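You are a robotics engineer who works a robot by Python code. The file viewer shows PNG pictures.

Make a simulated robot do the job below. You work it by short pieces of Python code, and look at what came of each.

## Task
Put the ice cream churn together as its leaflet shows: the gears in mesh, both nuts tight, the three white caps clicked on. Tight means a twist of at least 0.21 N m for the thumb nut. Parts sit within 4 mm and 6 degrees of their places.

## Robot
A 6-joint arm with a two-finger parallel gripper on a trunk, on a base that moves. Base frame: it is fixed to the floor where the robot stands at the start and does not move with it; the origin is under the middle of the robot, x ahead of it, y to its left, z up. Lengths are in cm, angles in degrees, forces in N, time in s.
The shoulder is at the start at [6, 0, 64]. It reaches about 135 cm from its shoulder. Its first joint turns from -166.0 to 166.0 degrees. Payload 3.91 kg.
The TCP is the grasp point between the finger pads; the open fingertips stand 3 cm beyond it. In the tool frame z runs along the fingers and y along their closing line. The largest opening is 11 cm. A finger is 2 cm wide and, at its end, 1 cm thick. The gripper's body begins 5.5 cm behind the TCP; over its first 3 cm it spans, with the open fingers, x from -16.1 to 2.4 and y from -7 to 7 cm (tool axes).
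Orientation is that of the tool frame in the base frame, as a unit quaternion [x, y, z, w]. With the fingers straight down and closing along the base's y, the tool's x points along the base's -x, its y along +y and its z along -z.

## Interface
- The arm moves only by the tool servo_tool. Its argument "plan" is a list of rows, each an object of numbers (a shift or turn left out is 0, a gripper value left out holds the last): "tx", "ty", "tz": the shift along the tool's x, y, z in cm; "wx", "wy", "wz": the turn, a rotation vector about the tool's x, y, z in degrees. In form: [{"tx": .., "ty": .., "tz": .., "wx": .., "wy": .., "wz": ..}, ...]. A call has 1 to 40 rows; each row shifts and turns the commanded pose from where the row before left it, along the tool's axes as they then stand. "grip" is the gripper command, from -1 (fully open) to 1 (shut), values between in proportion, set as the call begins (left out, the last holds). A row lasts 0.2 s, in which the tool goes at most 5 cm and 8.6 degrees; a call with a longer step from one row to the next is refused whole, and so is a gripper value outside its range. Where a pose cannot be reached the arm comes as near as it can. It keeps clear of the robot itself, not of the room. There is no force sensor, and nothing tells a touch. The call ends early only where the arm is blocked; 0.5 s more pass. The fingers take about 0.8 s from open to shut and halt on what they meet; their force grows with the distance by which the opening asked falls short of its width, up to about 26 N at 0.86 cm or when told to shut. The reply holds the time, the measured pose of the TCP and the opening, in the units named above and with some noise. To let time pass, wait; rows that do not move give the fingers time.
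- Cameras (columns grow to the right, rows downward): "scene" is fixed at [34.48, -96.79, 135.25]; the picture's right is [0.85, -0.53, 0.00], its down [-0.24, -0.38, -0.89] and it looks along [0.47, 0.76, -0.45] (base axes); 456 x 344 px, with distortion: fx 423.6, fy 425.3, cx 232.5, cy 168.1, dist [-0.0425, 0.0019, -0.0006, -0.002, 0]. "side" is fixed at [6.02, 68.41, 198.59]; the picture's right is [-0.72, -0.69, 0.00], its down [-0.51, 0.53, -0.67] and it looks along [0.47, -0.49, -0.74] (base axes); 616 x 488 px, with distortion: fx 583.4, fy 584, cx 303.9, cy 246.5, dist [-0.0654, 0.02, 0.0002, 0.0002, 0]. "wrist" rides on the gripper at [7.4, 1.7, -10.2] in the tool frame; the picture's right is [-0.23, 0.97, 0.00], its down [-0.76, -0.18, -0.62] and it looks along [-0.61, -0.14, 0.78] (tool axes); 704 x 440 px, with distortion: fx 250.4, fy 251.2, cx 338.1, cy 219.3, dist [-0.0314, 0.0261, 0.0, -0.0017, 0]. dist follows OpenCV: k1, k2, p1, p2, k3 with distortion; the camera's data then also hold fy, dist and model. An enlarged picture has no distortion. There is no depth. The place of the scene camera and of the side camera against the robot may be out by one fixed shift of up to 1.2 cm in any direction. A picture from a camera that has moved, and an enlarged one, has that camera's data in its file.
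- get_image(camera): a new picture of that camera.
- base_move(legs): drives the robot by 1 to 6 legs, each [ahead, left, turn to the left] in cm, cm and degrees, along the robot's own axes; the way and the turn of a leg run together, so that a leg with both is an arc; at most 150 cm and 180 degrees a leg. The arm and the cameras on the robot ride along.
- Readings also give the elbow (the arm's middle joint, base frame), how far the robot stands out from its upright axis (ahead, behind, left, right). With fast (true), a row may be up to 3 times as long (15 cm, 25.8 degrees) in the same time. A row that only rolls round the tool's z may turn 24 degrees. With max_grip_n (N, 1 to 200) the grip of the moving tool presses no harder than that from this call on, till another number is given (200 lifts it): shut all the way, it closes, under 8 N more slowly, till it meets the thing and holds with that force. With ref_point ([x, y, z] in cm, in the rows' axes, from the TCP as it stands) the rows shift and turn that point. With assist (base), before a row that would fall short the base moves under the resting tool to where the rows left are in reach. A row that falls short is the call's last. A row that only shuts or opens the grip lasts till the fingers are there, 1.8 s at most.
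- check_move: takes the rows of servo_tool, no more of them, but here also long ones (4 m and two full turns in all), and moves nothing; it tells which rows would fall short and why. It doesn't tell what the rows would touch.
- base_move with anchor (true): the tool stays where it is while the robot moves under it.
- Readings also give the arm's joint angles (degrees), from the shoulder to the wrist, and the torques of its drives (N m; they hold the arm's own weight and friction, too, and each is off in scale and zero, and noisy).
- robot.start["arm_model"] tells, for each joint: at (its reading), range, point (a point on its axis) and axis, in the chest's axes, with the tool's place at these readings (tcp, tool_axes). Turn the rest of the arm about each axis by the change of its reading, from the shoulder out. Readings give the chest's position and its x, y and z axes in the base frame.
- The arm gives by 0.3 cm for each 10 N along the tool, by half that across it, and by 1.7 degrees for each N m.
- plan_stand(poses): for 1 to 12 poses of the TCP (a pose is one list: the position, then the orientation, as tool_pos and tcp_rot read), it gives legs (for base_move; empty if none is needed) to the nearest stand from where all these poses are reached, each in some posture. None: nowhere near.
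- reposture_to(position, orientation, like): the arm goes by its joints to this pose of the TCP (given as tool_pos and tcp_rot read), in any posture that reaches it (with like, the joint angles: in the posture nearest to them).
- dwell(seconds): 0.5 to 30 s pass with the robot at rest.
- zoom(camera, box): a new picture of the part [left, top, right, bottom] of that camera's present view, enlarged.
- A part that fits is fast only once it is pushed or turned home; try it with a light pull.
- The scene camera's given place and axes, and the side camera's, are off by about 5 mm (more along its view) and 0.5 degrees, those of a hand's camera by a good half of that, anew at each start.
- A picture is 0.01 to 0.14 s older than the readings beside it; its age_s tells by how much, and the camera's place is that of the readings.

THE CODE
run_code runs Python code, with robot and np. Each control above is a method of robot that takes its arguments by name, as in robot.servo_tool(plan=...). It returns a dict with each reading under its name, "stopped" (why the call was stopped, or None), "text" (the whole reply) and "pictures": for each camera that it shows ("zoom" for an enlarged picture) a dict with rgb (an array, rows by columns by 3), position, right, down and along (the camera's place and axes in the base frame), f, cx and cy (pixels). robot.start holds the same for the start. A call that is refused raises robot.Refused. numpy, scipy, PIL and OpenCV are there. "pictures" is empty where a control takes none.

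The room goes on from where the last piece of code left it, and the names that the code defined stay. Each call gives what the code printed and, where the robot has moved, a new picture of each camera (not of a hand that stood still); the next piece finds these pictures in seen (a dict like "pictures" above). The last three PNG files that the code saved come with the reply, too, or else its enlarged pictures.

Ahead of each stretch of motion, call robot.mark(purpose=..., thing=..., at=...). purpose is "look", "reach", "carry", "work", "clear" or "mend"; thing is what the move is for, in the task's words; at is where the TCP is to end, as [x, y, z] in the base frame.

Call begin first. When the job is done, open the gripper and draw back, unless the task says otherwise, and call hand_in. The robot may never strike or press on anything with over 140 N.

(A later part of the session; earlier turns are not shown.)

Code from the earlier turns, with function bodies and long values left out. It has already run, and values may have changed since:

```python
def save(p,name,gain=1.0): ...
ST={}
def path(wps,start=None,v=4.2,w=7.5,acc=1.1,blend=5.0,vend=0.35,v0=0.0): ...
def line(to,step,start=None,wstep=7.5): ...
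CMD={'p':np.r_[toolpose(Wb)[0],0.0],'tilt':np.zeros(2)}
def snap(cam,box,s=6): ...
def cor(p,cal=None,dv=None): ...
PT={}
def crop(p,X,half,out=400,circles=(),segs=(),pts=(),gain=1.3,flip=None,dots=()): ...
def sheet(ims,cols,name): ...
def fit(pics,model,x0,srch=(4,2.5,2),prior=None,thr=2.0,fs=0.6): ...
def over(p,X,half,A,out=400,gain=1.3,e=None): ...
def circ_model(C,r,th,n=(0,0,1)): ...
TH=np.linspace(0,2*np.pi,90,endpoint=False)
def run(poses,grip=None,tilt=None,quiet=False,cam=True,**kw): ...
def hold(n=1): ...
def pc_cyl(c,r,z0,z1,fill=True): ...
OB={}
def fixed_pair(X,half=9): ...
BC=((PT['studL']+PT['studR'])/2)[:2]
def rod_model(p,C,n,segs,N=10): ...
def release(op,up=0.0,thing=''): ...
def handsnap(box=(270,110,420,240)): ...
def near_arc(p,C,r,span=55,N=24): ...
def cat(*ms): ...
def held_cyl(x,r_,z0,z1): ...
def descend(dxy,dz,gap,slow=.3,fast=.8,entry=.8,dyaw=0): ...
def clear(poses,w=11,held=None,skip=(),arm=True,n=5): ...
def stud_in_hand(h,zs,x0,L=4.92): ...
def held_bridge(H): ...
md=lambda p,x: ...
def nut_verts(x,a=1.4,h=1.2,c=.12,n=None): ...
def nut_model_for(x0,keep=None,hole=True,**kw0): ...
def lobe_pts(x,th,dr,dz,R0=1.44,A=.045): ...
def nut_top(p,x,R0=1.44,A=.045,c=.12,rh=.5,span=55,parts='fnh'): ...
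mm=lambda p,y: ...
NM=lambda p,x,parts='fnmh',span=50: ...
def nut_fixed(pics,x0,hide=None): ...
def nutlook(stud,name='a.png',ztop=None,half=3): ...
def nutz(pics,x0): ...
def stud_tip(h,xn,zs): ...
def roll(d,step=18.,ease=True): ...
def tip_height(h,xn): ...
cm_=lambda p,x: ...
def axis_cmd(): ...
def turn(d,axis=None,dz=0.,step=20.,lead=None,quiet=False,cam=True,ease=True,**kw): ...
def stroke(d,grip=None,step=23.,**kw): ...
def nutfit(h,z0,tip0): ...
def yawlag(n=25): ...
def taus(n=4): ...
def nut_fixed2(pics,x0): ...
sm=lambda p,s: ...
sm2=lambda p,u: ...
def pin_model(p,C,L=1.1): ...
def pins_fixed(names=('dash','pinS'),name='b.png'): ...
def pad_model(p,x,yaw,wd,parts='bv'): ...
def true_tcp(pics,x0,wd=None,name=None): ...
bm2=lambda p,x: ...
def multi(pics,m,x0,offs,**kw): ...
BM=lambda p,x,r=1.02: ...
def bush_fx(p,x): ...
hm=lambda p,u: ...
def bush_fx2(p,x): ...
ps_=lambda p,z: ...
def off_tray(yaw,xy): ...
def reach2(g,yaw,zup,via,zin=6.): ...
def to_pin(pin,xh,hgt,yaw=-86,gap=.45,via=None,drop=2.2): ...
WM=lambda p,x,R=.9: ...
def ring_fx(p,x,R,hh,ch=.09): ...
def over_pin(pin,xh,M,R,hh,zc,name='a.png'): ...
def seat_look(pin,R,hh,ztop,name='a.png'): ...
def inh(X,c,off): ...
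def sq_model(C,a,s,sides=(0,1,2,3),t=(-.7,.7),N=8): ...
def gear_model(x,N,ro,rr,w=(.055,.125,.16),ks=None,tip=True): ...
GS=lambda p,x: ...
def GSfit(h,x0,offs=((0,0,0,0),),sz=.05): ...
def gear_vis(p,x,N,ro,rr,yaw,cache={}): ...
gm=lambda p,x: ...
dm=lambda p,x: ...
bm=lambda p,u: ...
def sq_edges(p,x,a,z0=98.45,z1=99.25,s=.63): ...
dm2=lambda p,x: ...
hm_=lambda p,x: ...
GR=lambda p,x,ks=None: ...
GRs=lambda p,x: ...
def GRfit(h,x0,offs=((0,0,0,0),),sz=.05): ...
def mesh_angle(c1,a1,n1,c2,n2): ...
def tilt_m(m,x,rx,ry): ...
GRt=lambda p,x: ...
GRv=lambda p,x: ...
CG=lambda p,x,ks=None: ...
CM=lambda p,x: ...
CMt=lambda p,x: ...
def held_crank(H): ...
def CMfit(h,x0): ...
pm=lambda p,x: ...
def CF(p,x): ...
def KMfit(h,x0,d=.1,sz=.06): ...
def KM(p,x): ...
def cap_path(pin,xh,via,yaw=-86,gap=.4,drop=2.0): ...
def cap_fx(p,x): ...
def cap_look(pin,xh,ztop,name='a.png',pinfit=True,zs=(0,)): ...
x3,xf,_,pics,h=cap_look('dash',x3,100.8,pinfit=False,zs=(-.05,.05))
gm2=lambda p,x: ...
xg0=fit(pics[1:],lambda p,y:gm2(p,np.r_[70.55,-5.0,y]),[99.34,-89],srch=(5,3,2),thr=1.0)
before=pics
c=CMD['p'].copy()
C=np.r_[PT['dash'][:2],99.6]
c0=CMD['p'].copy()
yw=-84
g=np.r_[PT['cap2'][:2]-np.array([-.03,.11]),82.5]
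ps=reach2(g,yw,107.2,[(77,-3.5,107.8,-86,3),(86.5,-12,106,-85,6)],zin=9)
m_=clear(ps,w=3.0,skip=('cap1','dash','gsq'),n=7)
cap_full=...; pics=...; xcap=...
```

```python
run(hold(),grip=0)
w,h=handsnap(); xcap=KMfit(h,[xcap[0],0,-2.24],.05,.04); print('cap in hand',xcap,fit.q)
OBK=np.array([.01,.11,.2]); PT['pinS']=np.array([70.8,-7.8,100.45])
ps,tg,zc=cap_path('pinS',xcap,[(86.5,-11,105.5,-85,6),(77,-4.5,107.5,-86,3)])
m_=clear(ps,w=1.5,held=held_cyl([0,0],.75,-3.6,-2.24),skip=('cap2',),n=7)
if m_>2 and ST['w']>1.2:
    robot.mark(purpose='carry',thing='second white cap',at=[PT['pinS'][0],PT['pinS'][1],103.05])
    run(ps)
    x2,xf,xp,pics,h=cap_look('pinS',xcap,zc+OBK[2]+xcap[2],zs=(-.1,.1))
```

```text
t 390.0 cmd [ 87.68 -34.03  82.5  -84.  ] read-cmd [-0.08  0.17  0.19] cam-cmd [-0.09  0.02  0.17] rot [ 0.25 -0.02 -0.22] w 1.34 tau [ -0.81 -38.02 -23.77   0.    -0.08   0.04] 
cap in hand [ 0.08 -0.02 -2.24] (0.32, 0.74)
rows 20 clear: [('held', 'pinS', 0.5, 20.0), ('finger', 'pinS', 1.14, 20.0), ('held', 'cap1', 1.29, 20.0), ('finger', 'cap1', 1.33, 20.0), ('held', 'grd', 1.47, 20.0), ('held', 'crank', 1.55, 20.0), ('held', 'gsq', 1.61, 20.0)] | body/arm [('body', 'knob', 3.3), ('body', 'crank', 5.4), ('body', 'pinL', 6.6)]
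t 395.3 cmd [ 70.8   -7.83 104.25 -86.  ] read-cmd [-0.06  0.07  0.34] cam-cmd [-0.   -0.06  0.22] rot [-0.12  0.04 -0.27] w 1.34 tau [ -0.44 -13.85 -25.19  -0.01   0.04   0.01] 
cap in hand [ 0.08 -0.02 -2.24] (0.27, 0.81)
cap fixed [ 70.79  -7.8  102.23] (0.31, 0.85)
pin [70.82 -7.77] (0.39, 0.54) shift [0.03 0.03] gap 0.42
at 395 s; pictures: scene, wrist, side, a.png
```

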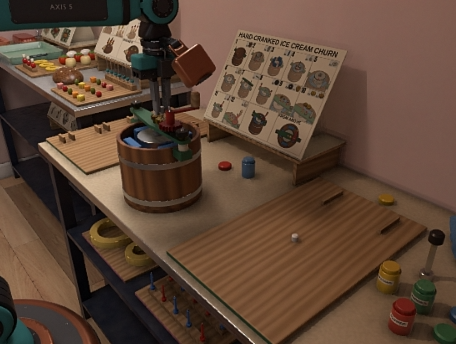

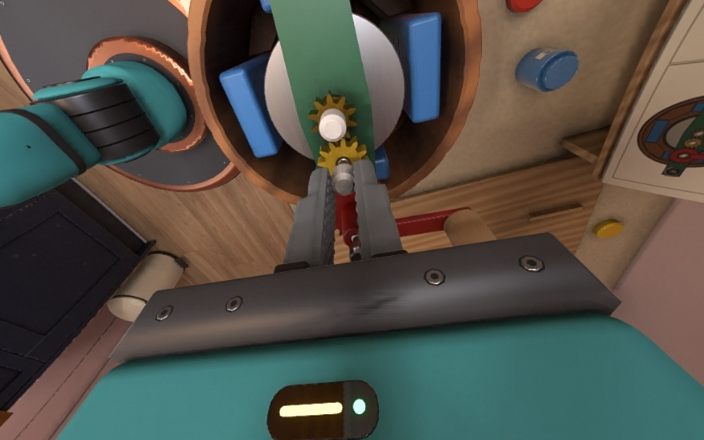

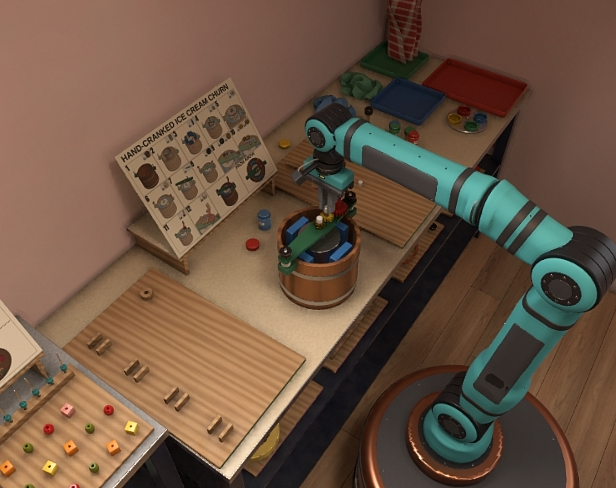

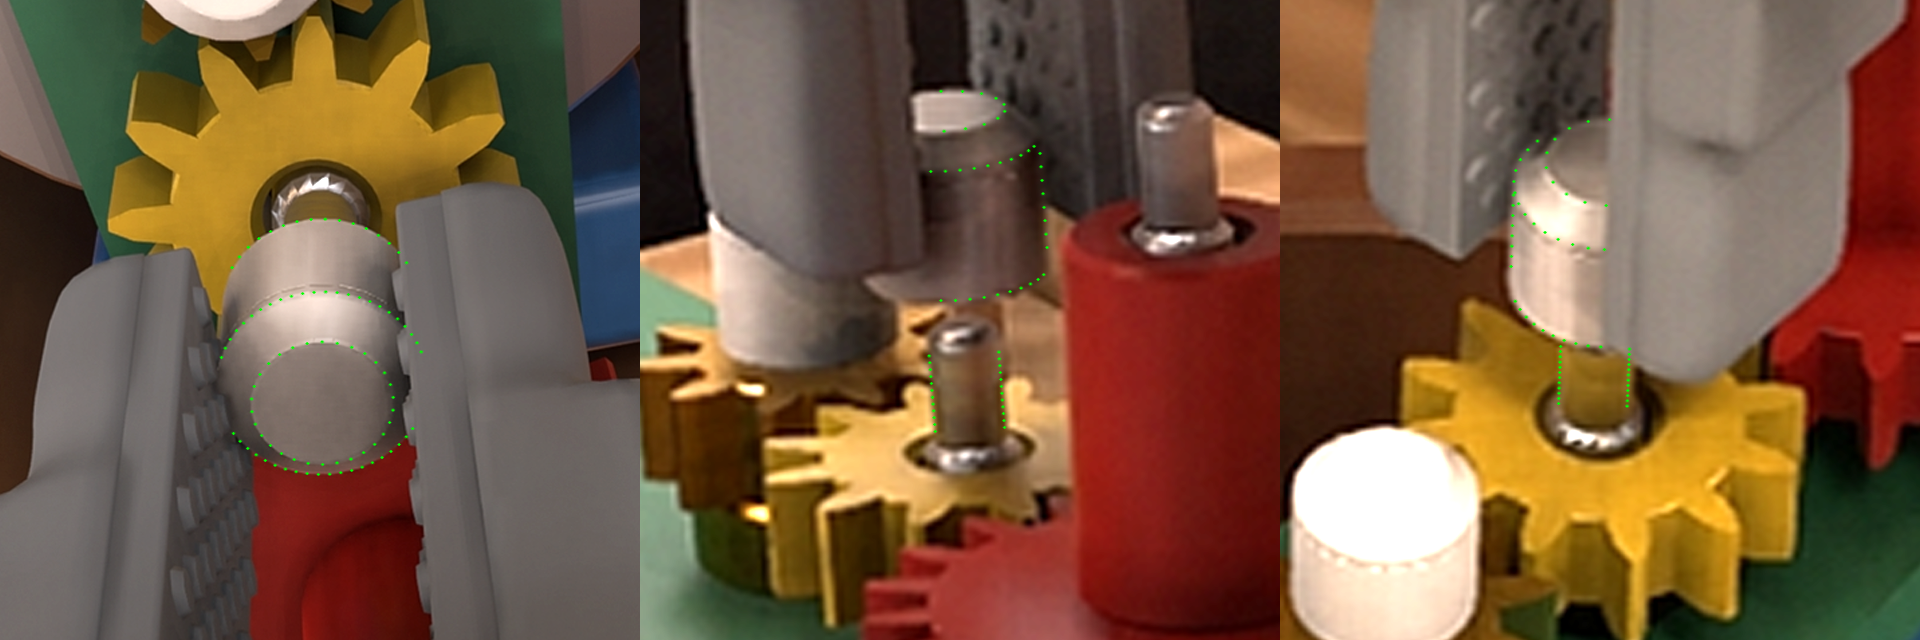

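```python
run(descend((.02,.015),-1.47,.42,slow=.25,entry=2))
x3,xf,_,pics,h=cap_look('pinS',x2,100.85,name='b.png',pinfit=False,zs=(-.05,.1))
robot.mark(purpose='work',thing='second white cap',at=[PT['pinS'][0],PT['pinS'][1],103.0])
c=CMD['p'].copy(); run(line(c+[0,0,-.72,0],.18))
x3,xf,_,pics,h=cap_look('pinS',x2,100.8,pinfit=False,zs=(-.05,.1))
```

```text
t 396.8 cmd [ 70.82  -7.81 102.78 -86.  ] read-cmd [-0.12 -0.01  0.36] cam-cmd [-0.19  0.01  0.35] rot [ 0.02 -0.13 -0.27] w 1.34 tau [ -0.21 -11.44 -20.    -0.17   0.37   0.06] 
cap in hand [ 0.09 -0.02 -2.25] (0.25, 0.77)
cap fixed [ 70.79  -7.79 100.95] (0.31, 0.74)
t 397.9 cmd [ 70.82  -7.81 102.06 -86.  ] read-cmd [ 0.01 -0.03  0.9 ] cam-cmd [-0.1  -0.01  0.88] rot [-0.09 -0.15 -0.23] w 1.37 tau [ -1.11  -5.71 -14.28   0.18   0.07   0.02] 
cap in hand [ 0.1  -0.02 -2.07] (0.17, 0.81)
cap fixed [ 70.82  -7.81 100.84] (0.24, 0.72)
at 398 s; pictures: scene, wrist, side, b.png, a.png
```

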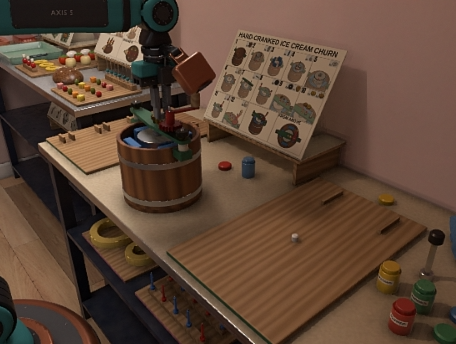

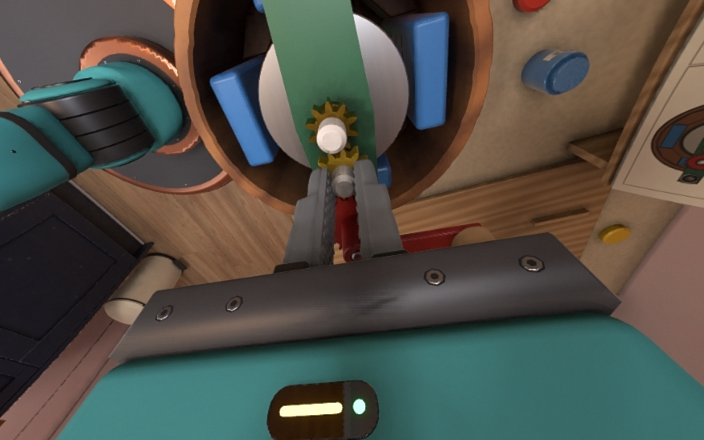

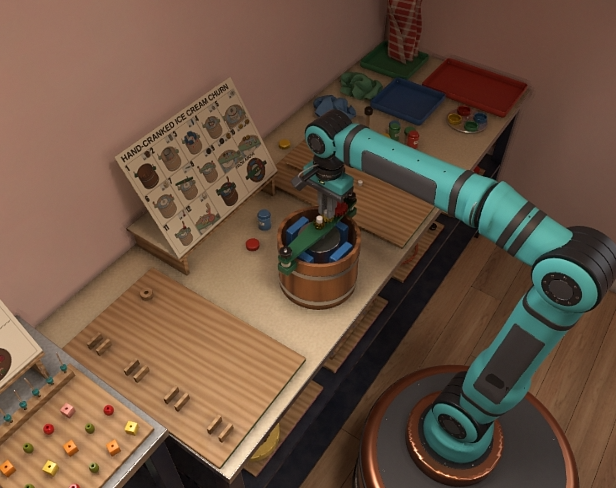

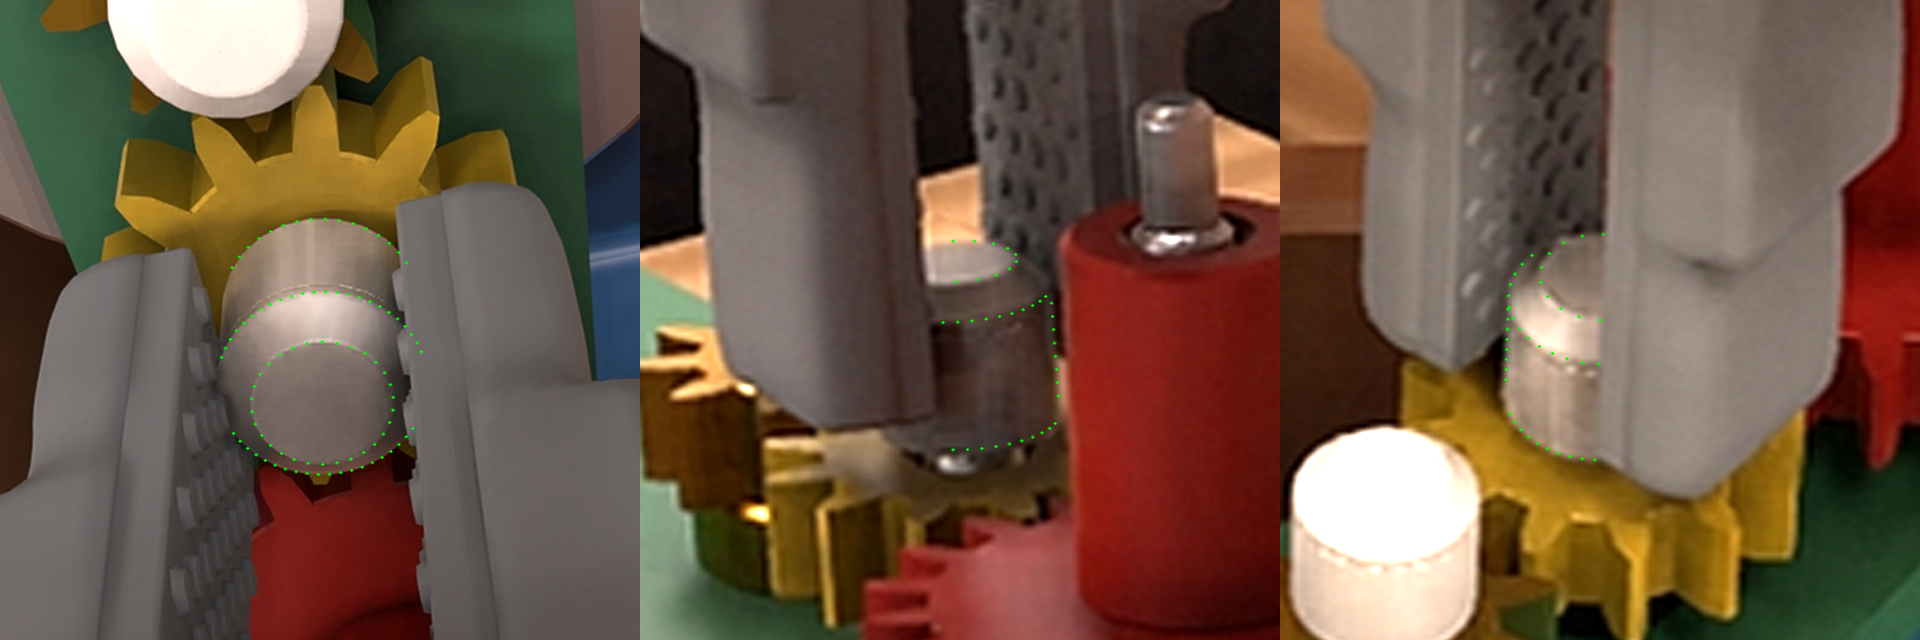

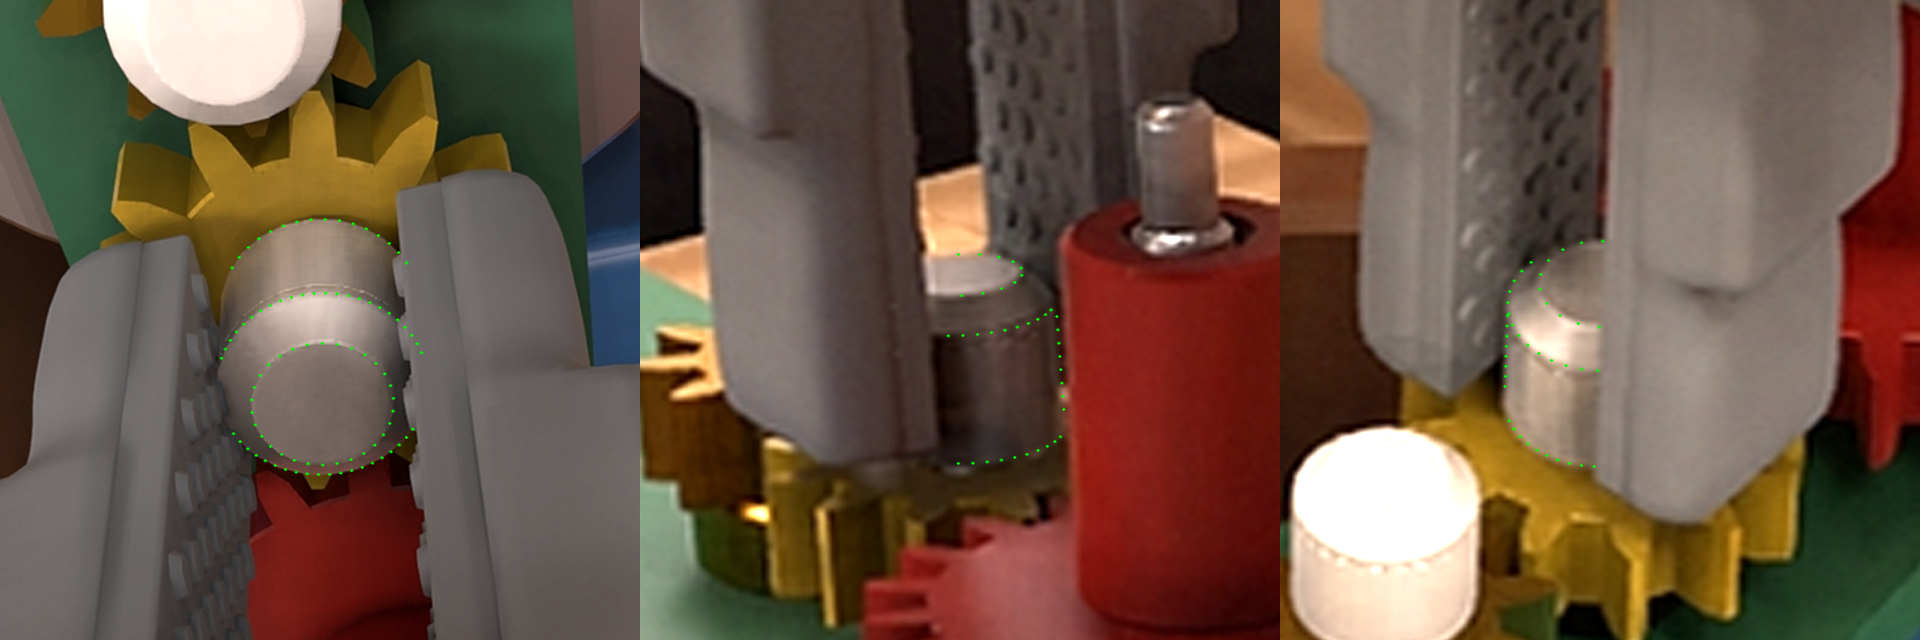

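```python
c=CMD['p'].copy(); run(line(np.r_[c[:2],102.93,c[3]],.3))
x4,xf4,_,pics,h=cap_look('pinS',x3,100.9,pinfit=False,zs=(-.05,.1,.2))
```

```text
t 398.8 cmd [ 70.82  -7.81 102.93 -86.  ] read-cmd [ 0.03 -0.02  0.02] cam-cmd [-0.19 -0.   -0.12] rot [-0.06  0.11 -0.28] w 1.35 tau [ -0.92 -15.95 -28.01   0.25  -0.62   0.01] 
cap in hand [ 0.1  -0.02 -2.06] (0.15, 0.82)
cap fixed [ 70.83  -7.82 100.84] (0.35, 0.78)
at 399 s; pictures: scene, wrist, side, a.png
```

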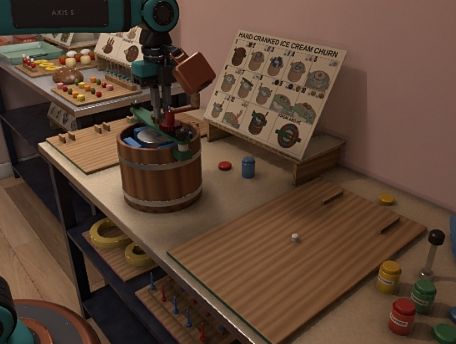

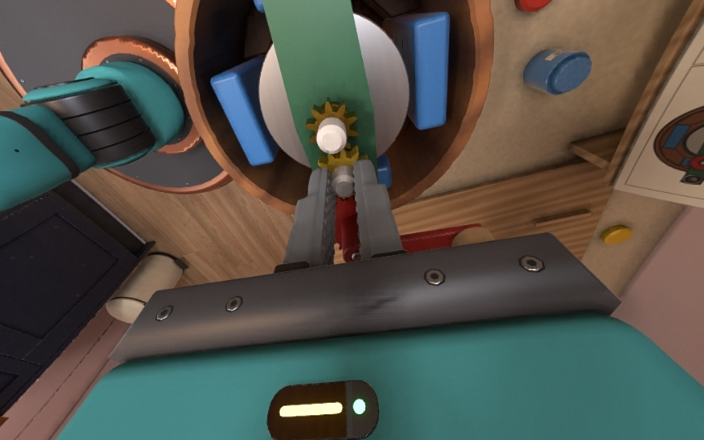

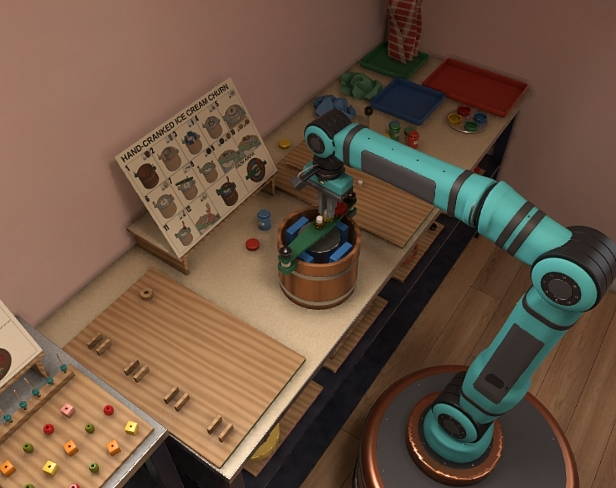

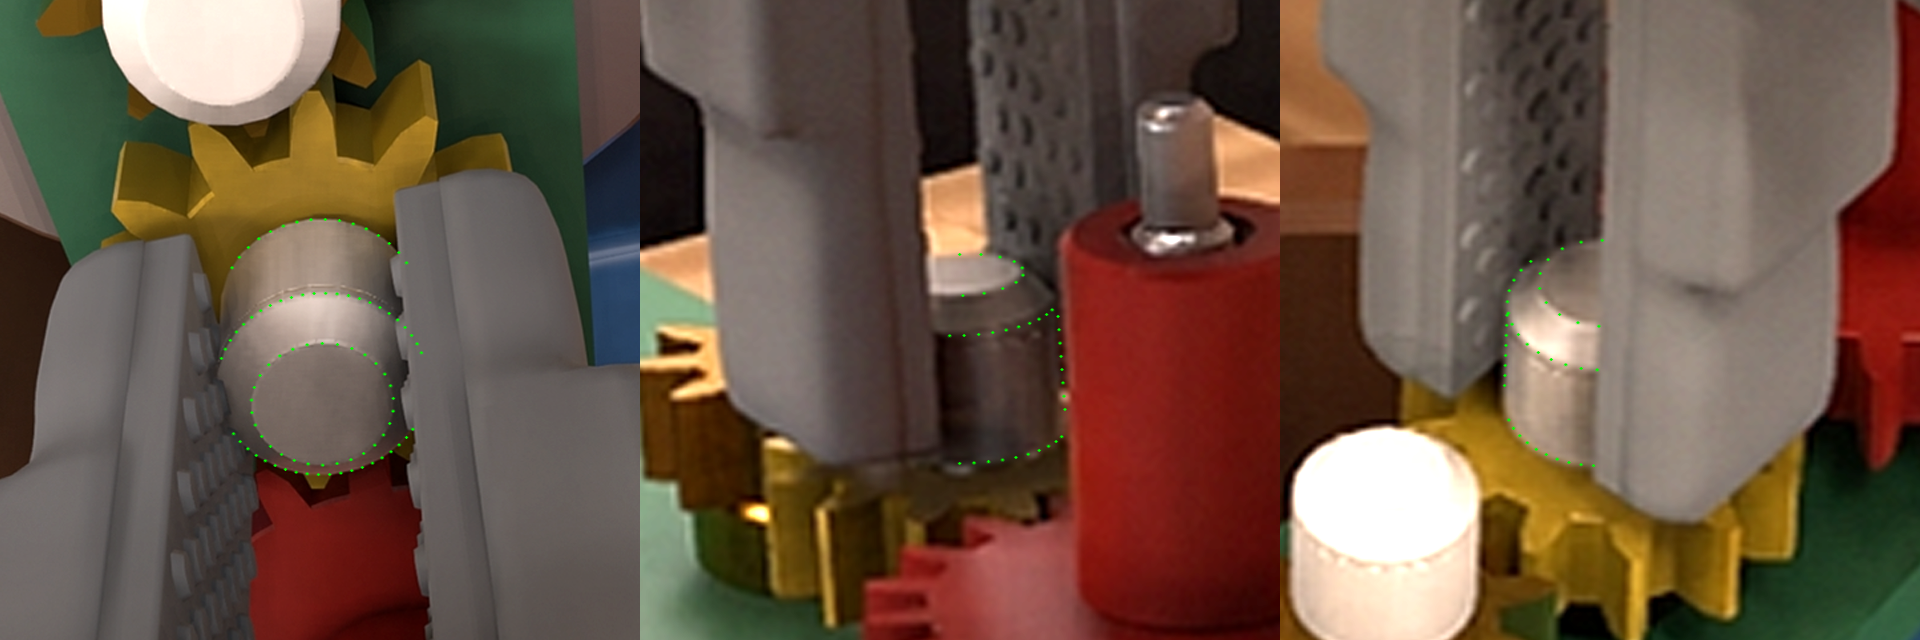

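```python
OB['cap2']=pc_cyl(PT['pinS'][:2],.75,99.5,100.87)
yw=-86; g=np.r_[PT['cap3'][:2]-np.array([-.04,.11]),82.5]
ps=reach2(g,yw,110.4,[(76,-21,110.5,-86,6)],zin=9)
m_=clear(ps,w=3.0,skip=('cap2','pinS','grd'),n=7)
if m_>2:
    release(3.0,0,'second white cap')
    robot.mark(purpose='reach',thing='third white cap',at=list(g))
    run(ps)
    w,h=handsnap(); xcap=KMfit(h,[0,0,-2.2]); print('cap in hand',xcap,fit.q)
    F=fixed_pair(PT['pinS'],4); pics=[cor(p) for p in F]
    x1=fit(pics,cap_full,np.r_[70.8,-7.8,100.85],srch=(5,3,2),thr=1.0); print('second cap',x1,fit.q)
    sheet([over(h,xcap,2.2,KM(h,xcap)[0],640,1.3)]+[over(p,PT['pinS']-[0,0,.3],4,cap_full(p,x1)[0],640,gain=1.8) for p in pics],3,'a.png')
```

```text
rows 20 clear: [('finger', 'cap3', 0.75, 19.5), ('finger', 'crank', 0.99, 0.0), ('finger', 'gsq', 1.17, 0.0), ('finger', 'cap1', 1.54, 0.0), ('finger', 'wA', 1.88, 0.0), ('finger', 'dash', 1.95, 0.0), ('finger', 'bush', 2.17, 0.0)] | body/arm [('body', 'knob', 3.0), ('body', 'jars', 4.9), ('body', 'pinL', 5.3)]
t 404.4 cmd [ 85.85 -40.63  82.5  -86.  ] read-cmd [-0.18  0.07  0.07] cam-cmd [-0.23  0.1  -0.04] rot [ 0.32 -0.23 -0.26] w 3.0 tau [ -0.82 -39.59 -24.15   0.03  -0.11   0.04] 
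cap in hand [ 0.06  0.04 -2.14] (0.3, 0.81)
second cap [ 70.82  -7.8  100.85] (0.16, 0.82)
at 404 s; pictures: scene, wrist, side, a.png
```

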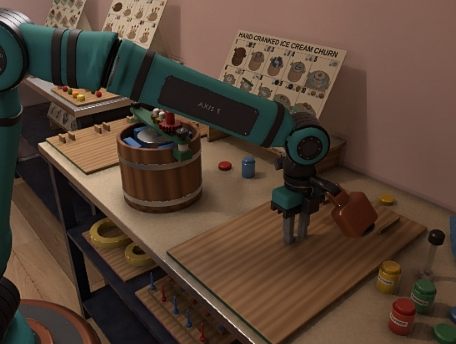

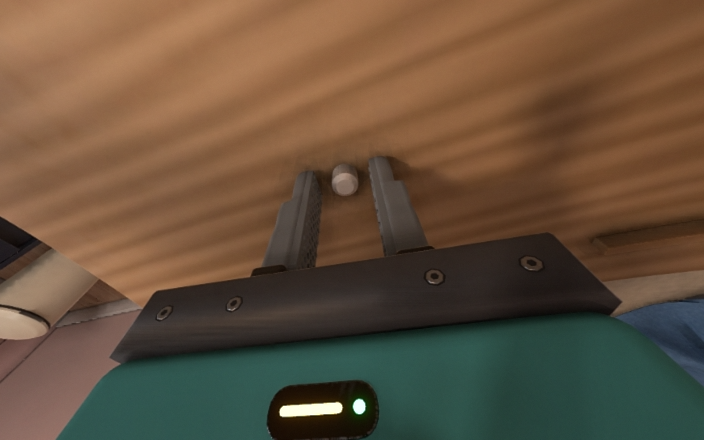

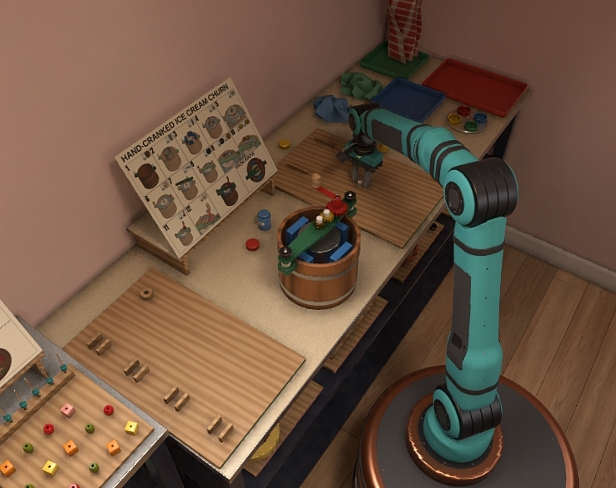

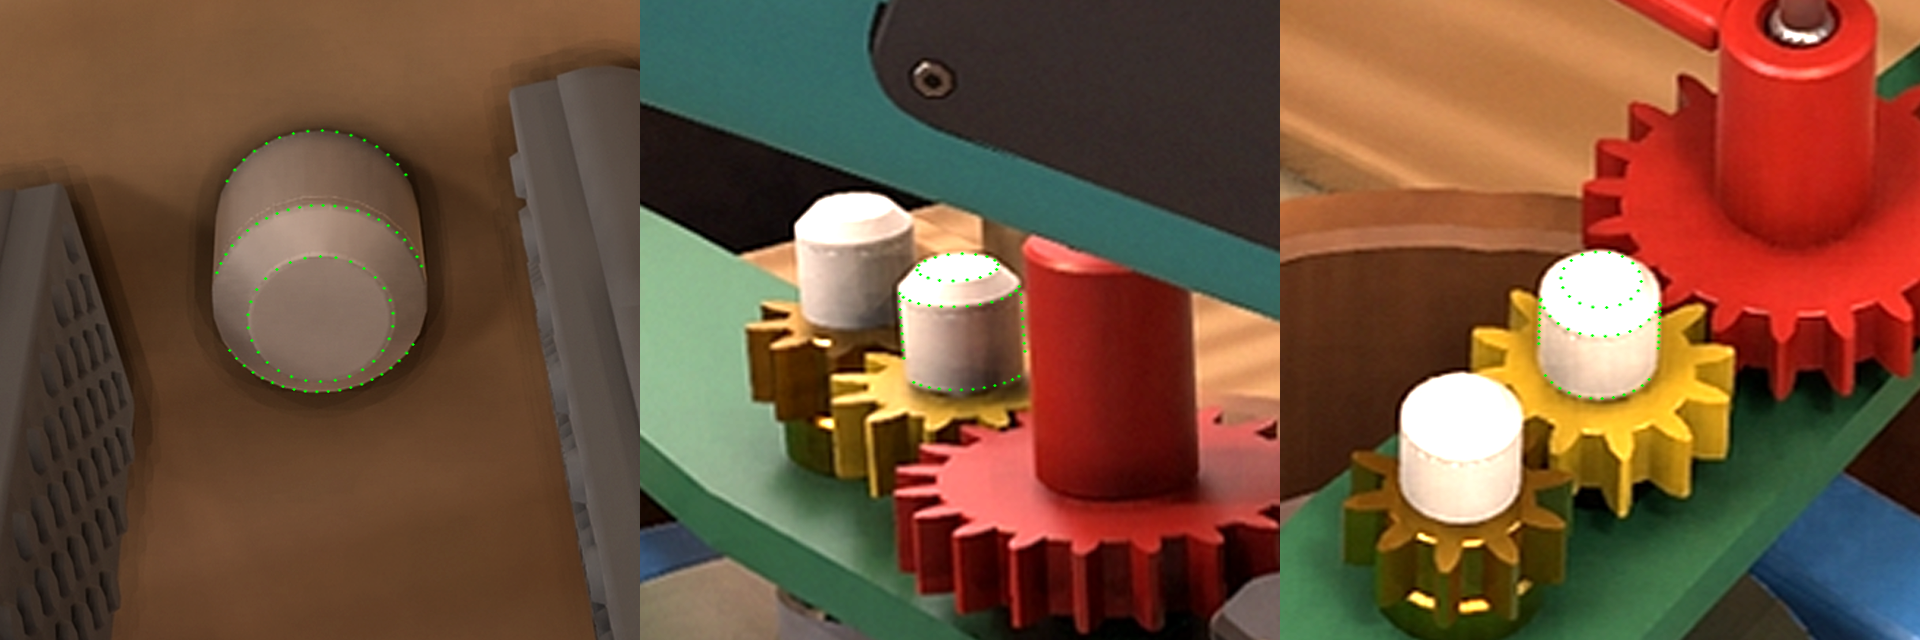

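```python
run(hold(),grip=0)
w,h=handsnap(); xcap=KMfit(h,[xcap[0],0,-2.14],.05,.04); print('cap in hand',xcap,fit.q)
OBK=np.array([.02,.12,.2]); PT['pinL']=np.array([71.07,-11.8,103.45])
ps,tg,zc=cap_path('pinL',xcap,[(76,-27,109.5,-86,7)])
m_=clear(ps,w=1.5,held=held_cyl([0,0],.75,-3.5,-2.14),skip=('cap3',),n=7)
if m_>2 and ST['w']>1.2:
    robot.mark(purpose='carry',thing='third white cap',at=[PT['pinL'][0],PT['pinL'][1],106.0])
    run(ps)
    x2,xf,xp,pics,h=cap_look('pinL',xcap,zc+OBK[2]+xcap[2],zs=(-.1,.1))
```

```text
t 405.2 cmd [ 85.85 -40.63  82.5  -86.  ] read-cmd [-0.17  0.14 -0.06] cam-cmd [-0.26  0.11  0.13] rot [ 0.44 -0.08 -0.18] w 1.34 tau [ -0.39 -39.48 -24.51  -0.11  -0.03   0.03] 
cap in hand [ 0.12 -0.02 -2.14] (0.34, 0.74)
rows 18 clear: [('held', 'pinL', 0.5, 18.0), ('finger', 'pinL', 1.06, 18.0), ('held', 'crank', 1.45, 18.0), ('finger', 'crank', 1.95, 18.0), ('finger', 'knob', 3.12, 18.0), ('held', 'cap2', 3.9, 18.0), ('finger', 'cap2', 4.2, 18.0)] | body/arm [('body', 'jars', 4.9), ('body', 'knob', 7.3), ('body', 'pinL', 9.5)]
t 410.0 cmd [ 71.06 -11.8  107.15 -86.  ] read-cmd [-0.19  0.07  0.17] cam-cmd [-0.14 -0.04  0.18] rot [ 0.4  -0.13 -0.26] w 1.34 tau [ -0.21 -14.54 -24.39   0.    -0.15   0.  ] 
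cap in hand [ 0.13 -0.02 -2.34] (0.32, 0.77)
cap fixed [ 71.   -11.74 105.  ] (0.35, 0.89)
pin [ 71.08 -11.78] (0.29, 0.65) shift [ 0.09 -0.04] gap 0.19
at 410 s; pictures: scene, wrist, side, a.png
```

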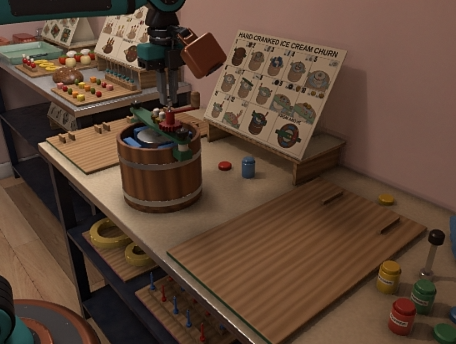

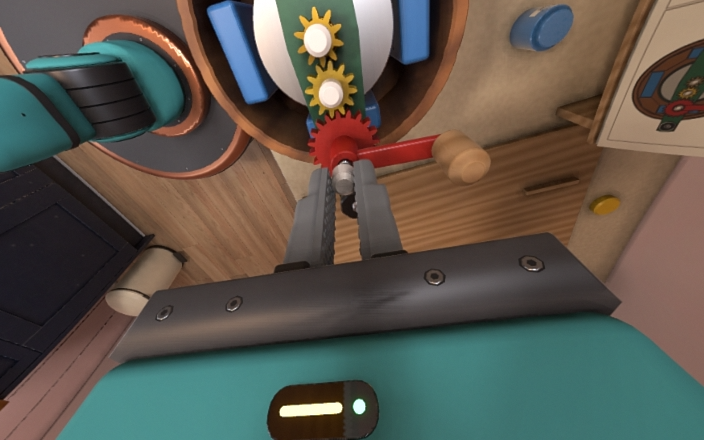

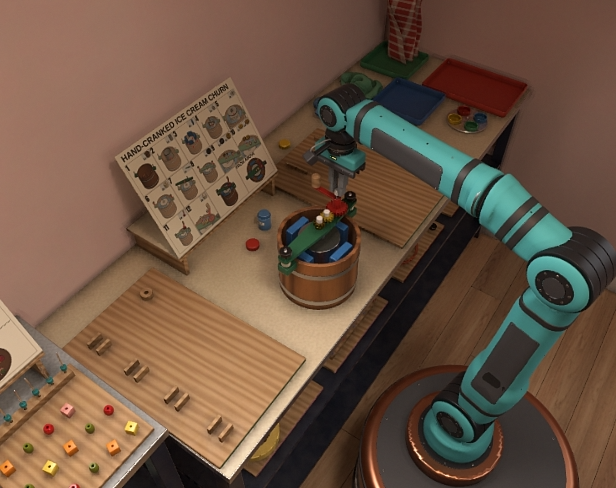

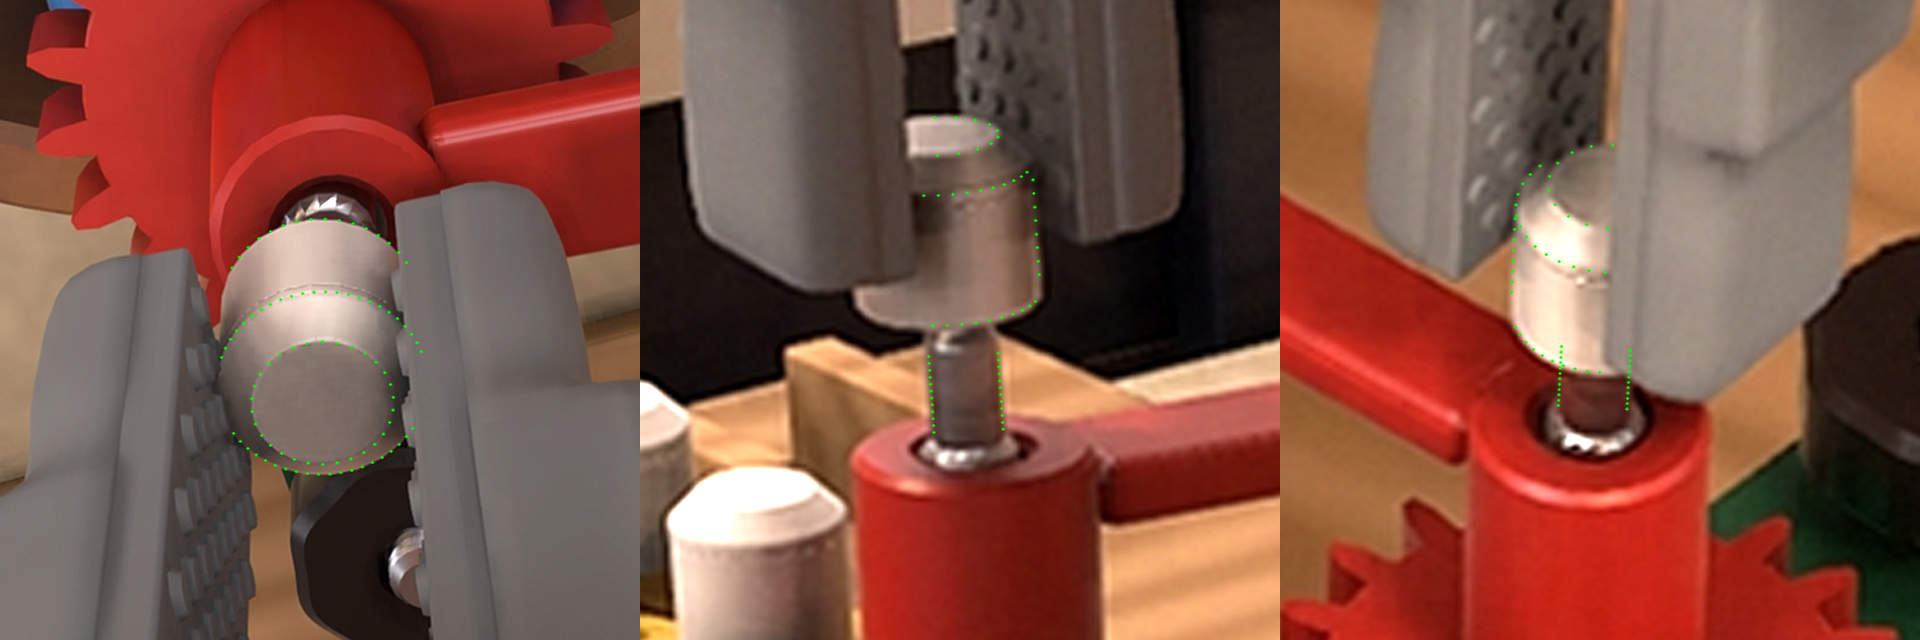

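```python
c=CMD['p'].copy(); a=c+[.08,-.05,-.05,0]; b=a+[0,0,-1.0,0]; e=a+[0,0,-1.88,0]
run([a]+line(b,.25,start=a),quiet=True,cam=False)
robot.mark(purpose='work',thing='third white cap',at=[PT['pinL'][0],PT['pinL'][1],106.0])
run(line(e,.18))
x3,xf,_,pics,h=cap_look('pinL',x2,103.85,name='b.png',pinfit=False,zs=(-.05,.1))
if xf[2]<103.9:
    c=CMD['p'].copy(); run(line(np.r_[c[:2],xf[2]-x3[2]-.19+.21,c[3]],.3))
    x4,xf4,_,pics,h=cap_look('pinL',x3,103.9,pinfit=False,zs=(-.05,.1,.2))
```

```text
t 412.8 cmd [ 71.14 -11.85 105.22 -86.  ] read-cmd [-0.1   0.11  0.88] cam-cmd [-0.14  0.04  0.83] rot [ 0.43 -0.11 -0.24] w 1.35 tau [  0.8   -4.92 -14.67  -0.52  -0.53  -0.07] 
cap in hand [ 0.11 -0.02 -2.18] (0.23, 0.71)
cap fixed [ 71.06 -11.8  103.84] (0.23, 0.85)
t 413.6 cmd [ 71.14 -11.85 106.04 -86.  ] read-cmd [-0.08  0.11  0.05] cam-cmd [-0.1   0.05 -0.02] rot [ 0.42  0.1  -0.13] w 1.31 tau [  0.94 -15.85 -28.89  -0.6   -1.03   0.05] 
cap in hand [ 0.1  -0.02 -2.15] (0.32, 0.76)
cap fixed [ 71.06 -11.8  103.85] (0.24, 0.88)
at 414 s; pictures: scene, wrist, side, b.png, a.png
```

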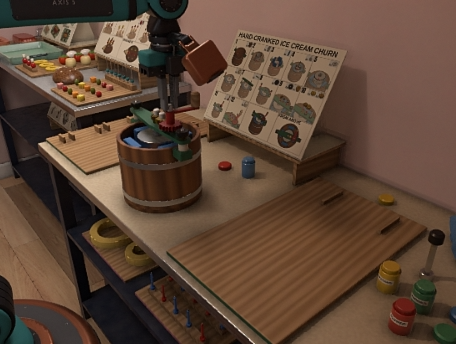

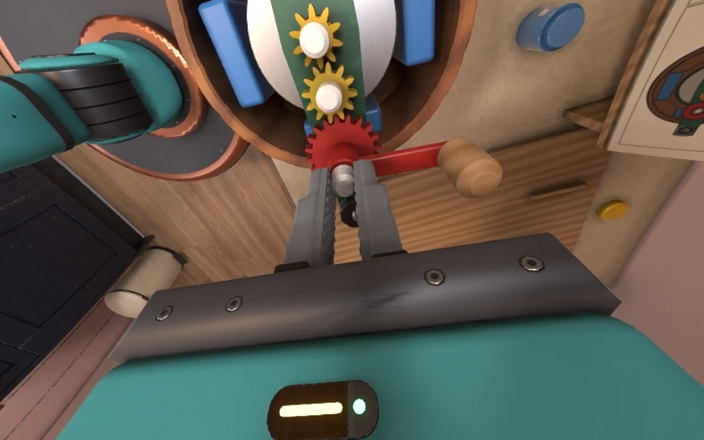

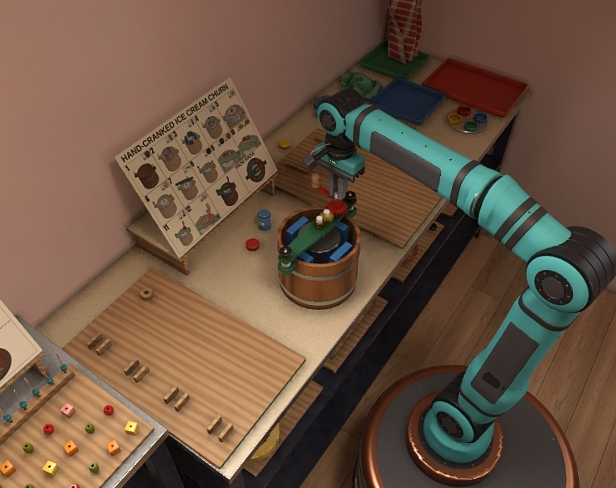

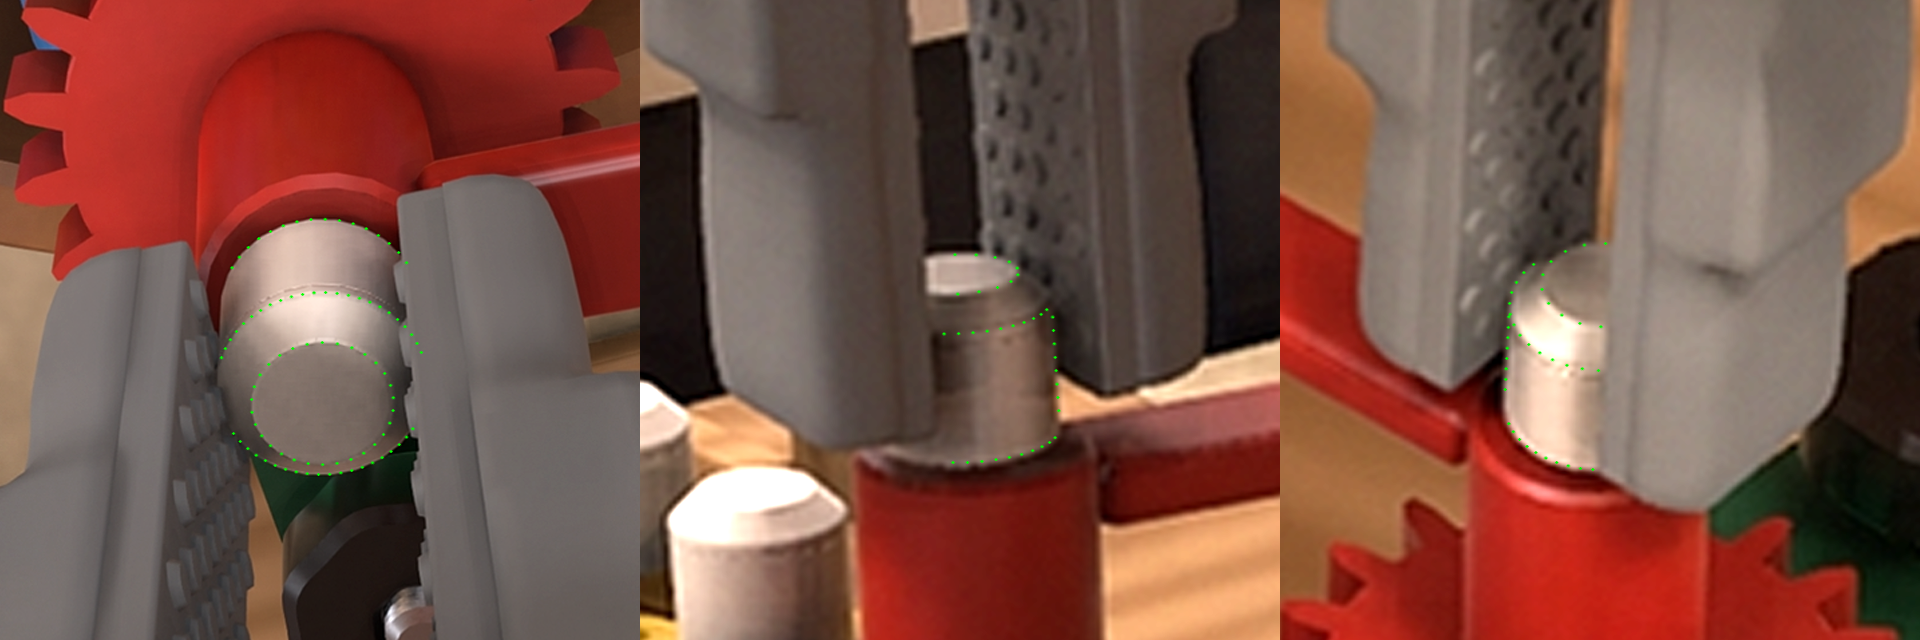

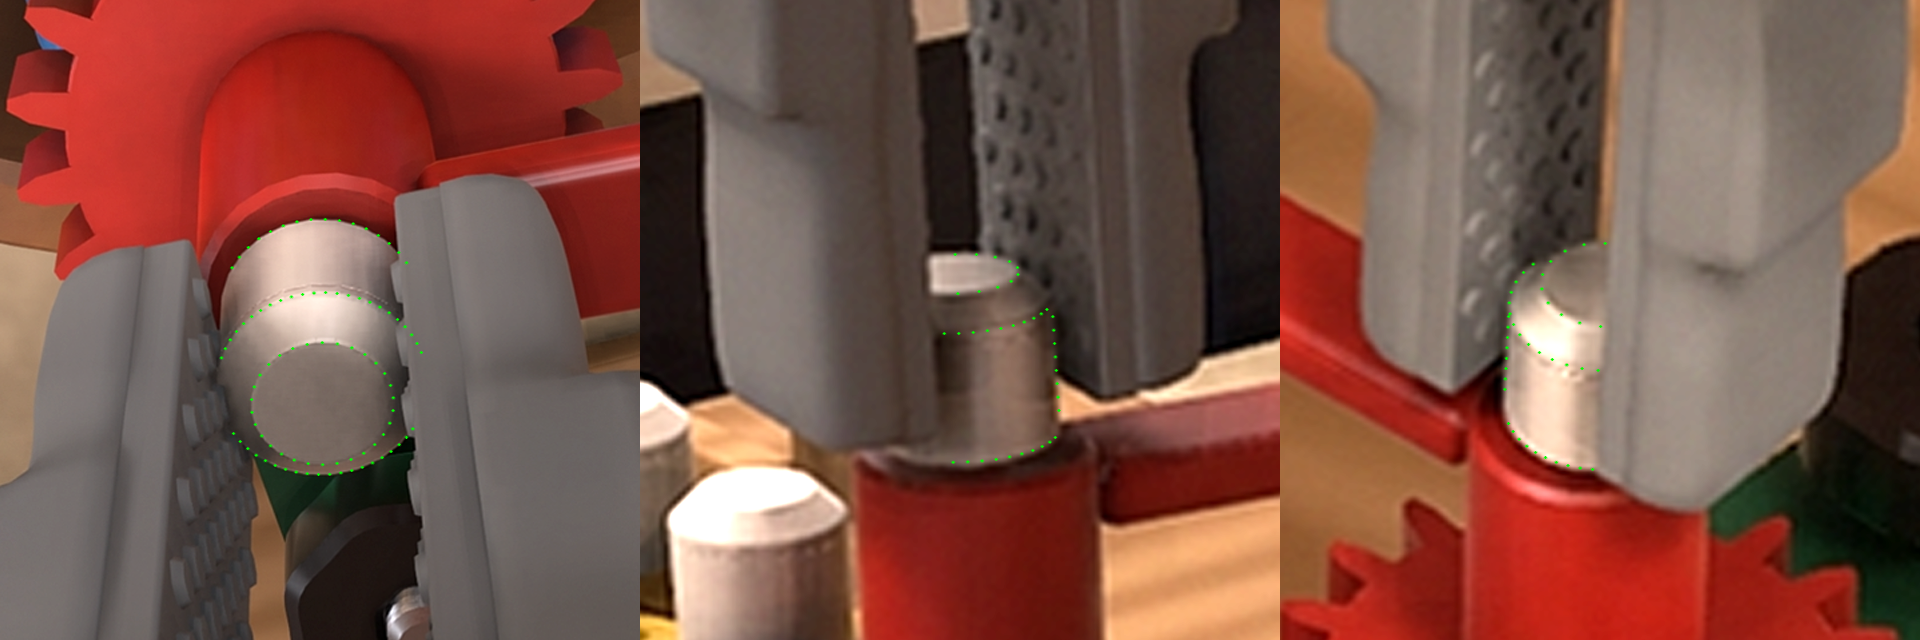

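```python
OB['cap3']=pc_cyl(PT['pinL'][:2],.75,102.5,103.87)
c=CMD['p'].copy(); ps=path([(c[0],c[1],112.5,c[3],3),(63,0,123,-86)],vend=.25)
m_=clear(ps,w=6,skip=('cap3','pinL','crank'),n=5)
robot.mark(purpose='clear',thing='third white cap',at=[63,0,123])
run(hold(),grip=6,quiet=True,cam=False)
run(ps)
F=fixed_pair(np.r_[BC,94],19); pics=[cor(p) for p in F]; Wend=snap('wrist',[230,10,580,270],4)
sheet([crop(p,np.r_[BC,93],17,950,gain=1.7) for p in pics],2,'a.png'); save(Wend,'b.png',1.3)
```

```text
rows 10 clear: [('finger', 'knob', 0.7, 0.0), ('finger', 'cap2', 4.24, 0.0), ('finger', 'grd', 4.64, 0.0), ('finger', 'pinS', 4.81, 0.0), ('finger', 'wB', 5.31, 0.0)] | body/arm [('body', 'knob', 6.1), ('body', 'cap2', 10.9), ('body', 'pinS', 11.5)]
t 416.8 cmd [ 63.   0. 123. -86.] read-cmd [0.07 0.06 0.19] cam-cmd [-0.07  0.11  0.11] rot [ 0.21 -0.19 -0.4 ] w 5.98 tau [ -0.36  -8.84 -22.89  -0.05   0.09   0.03]
at 417 s; pictures: scene, wrist, side, a.png, b.png
```

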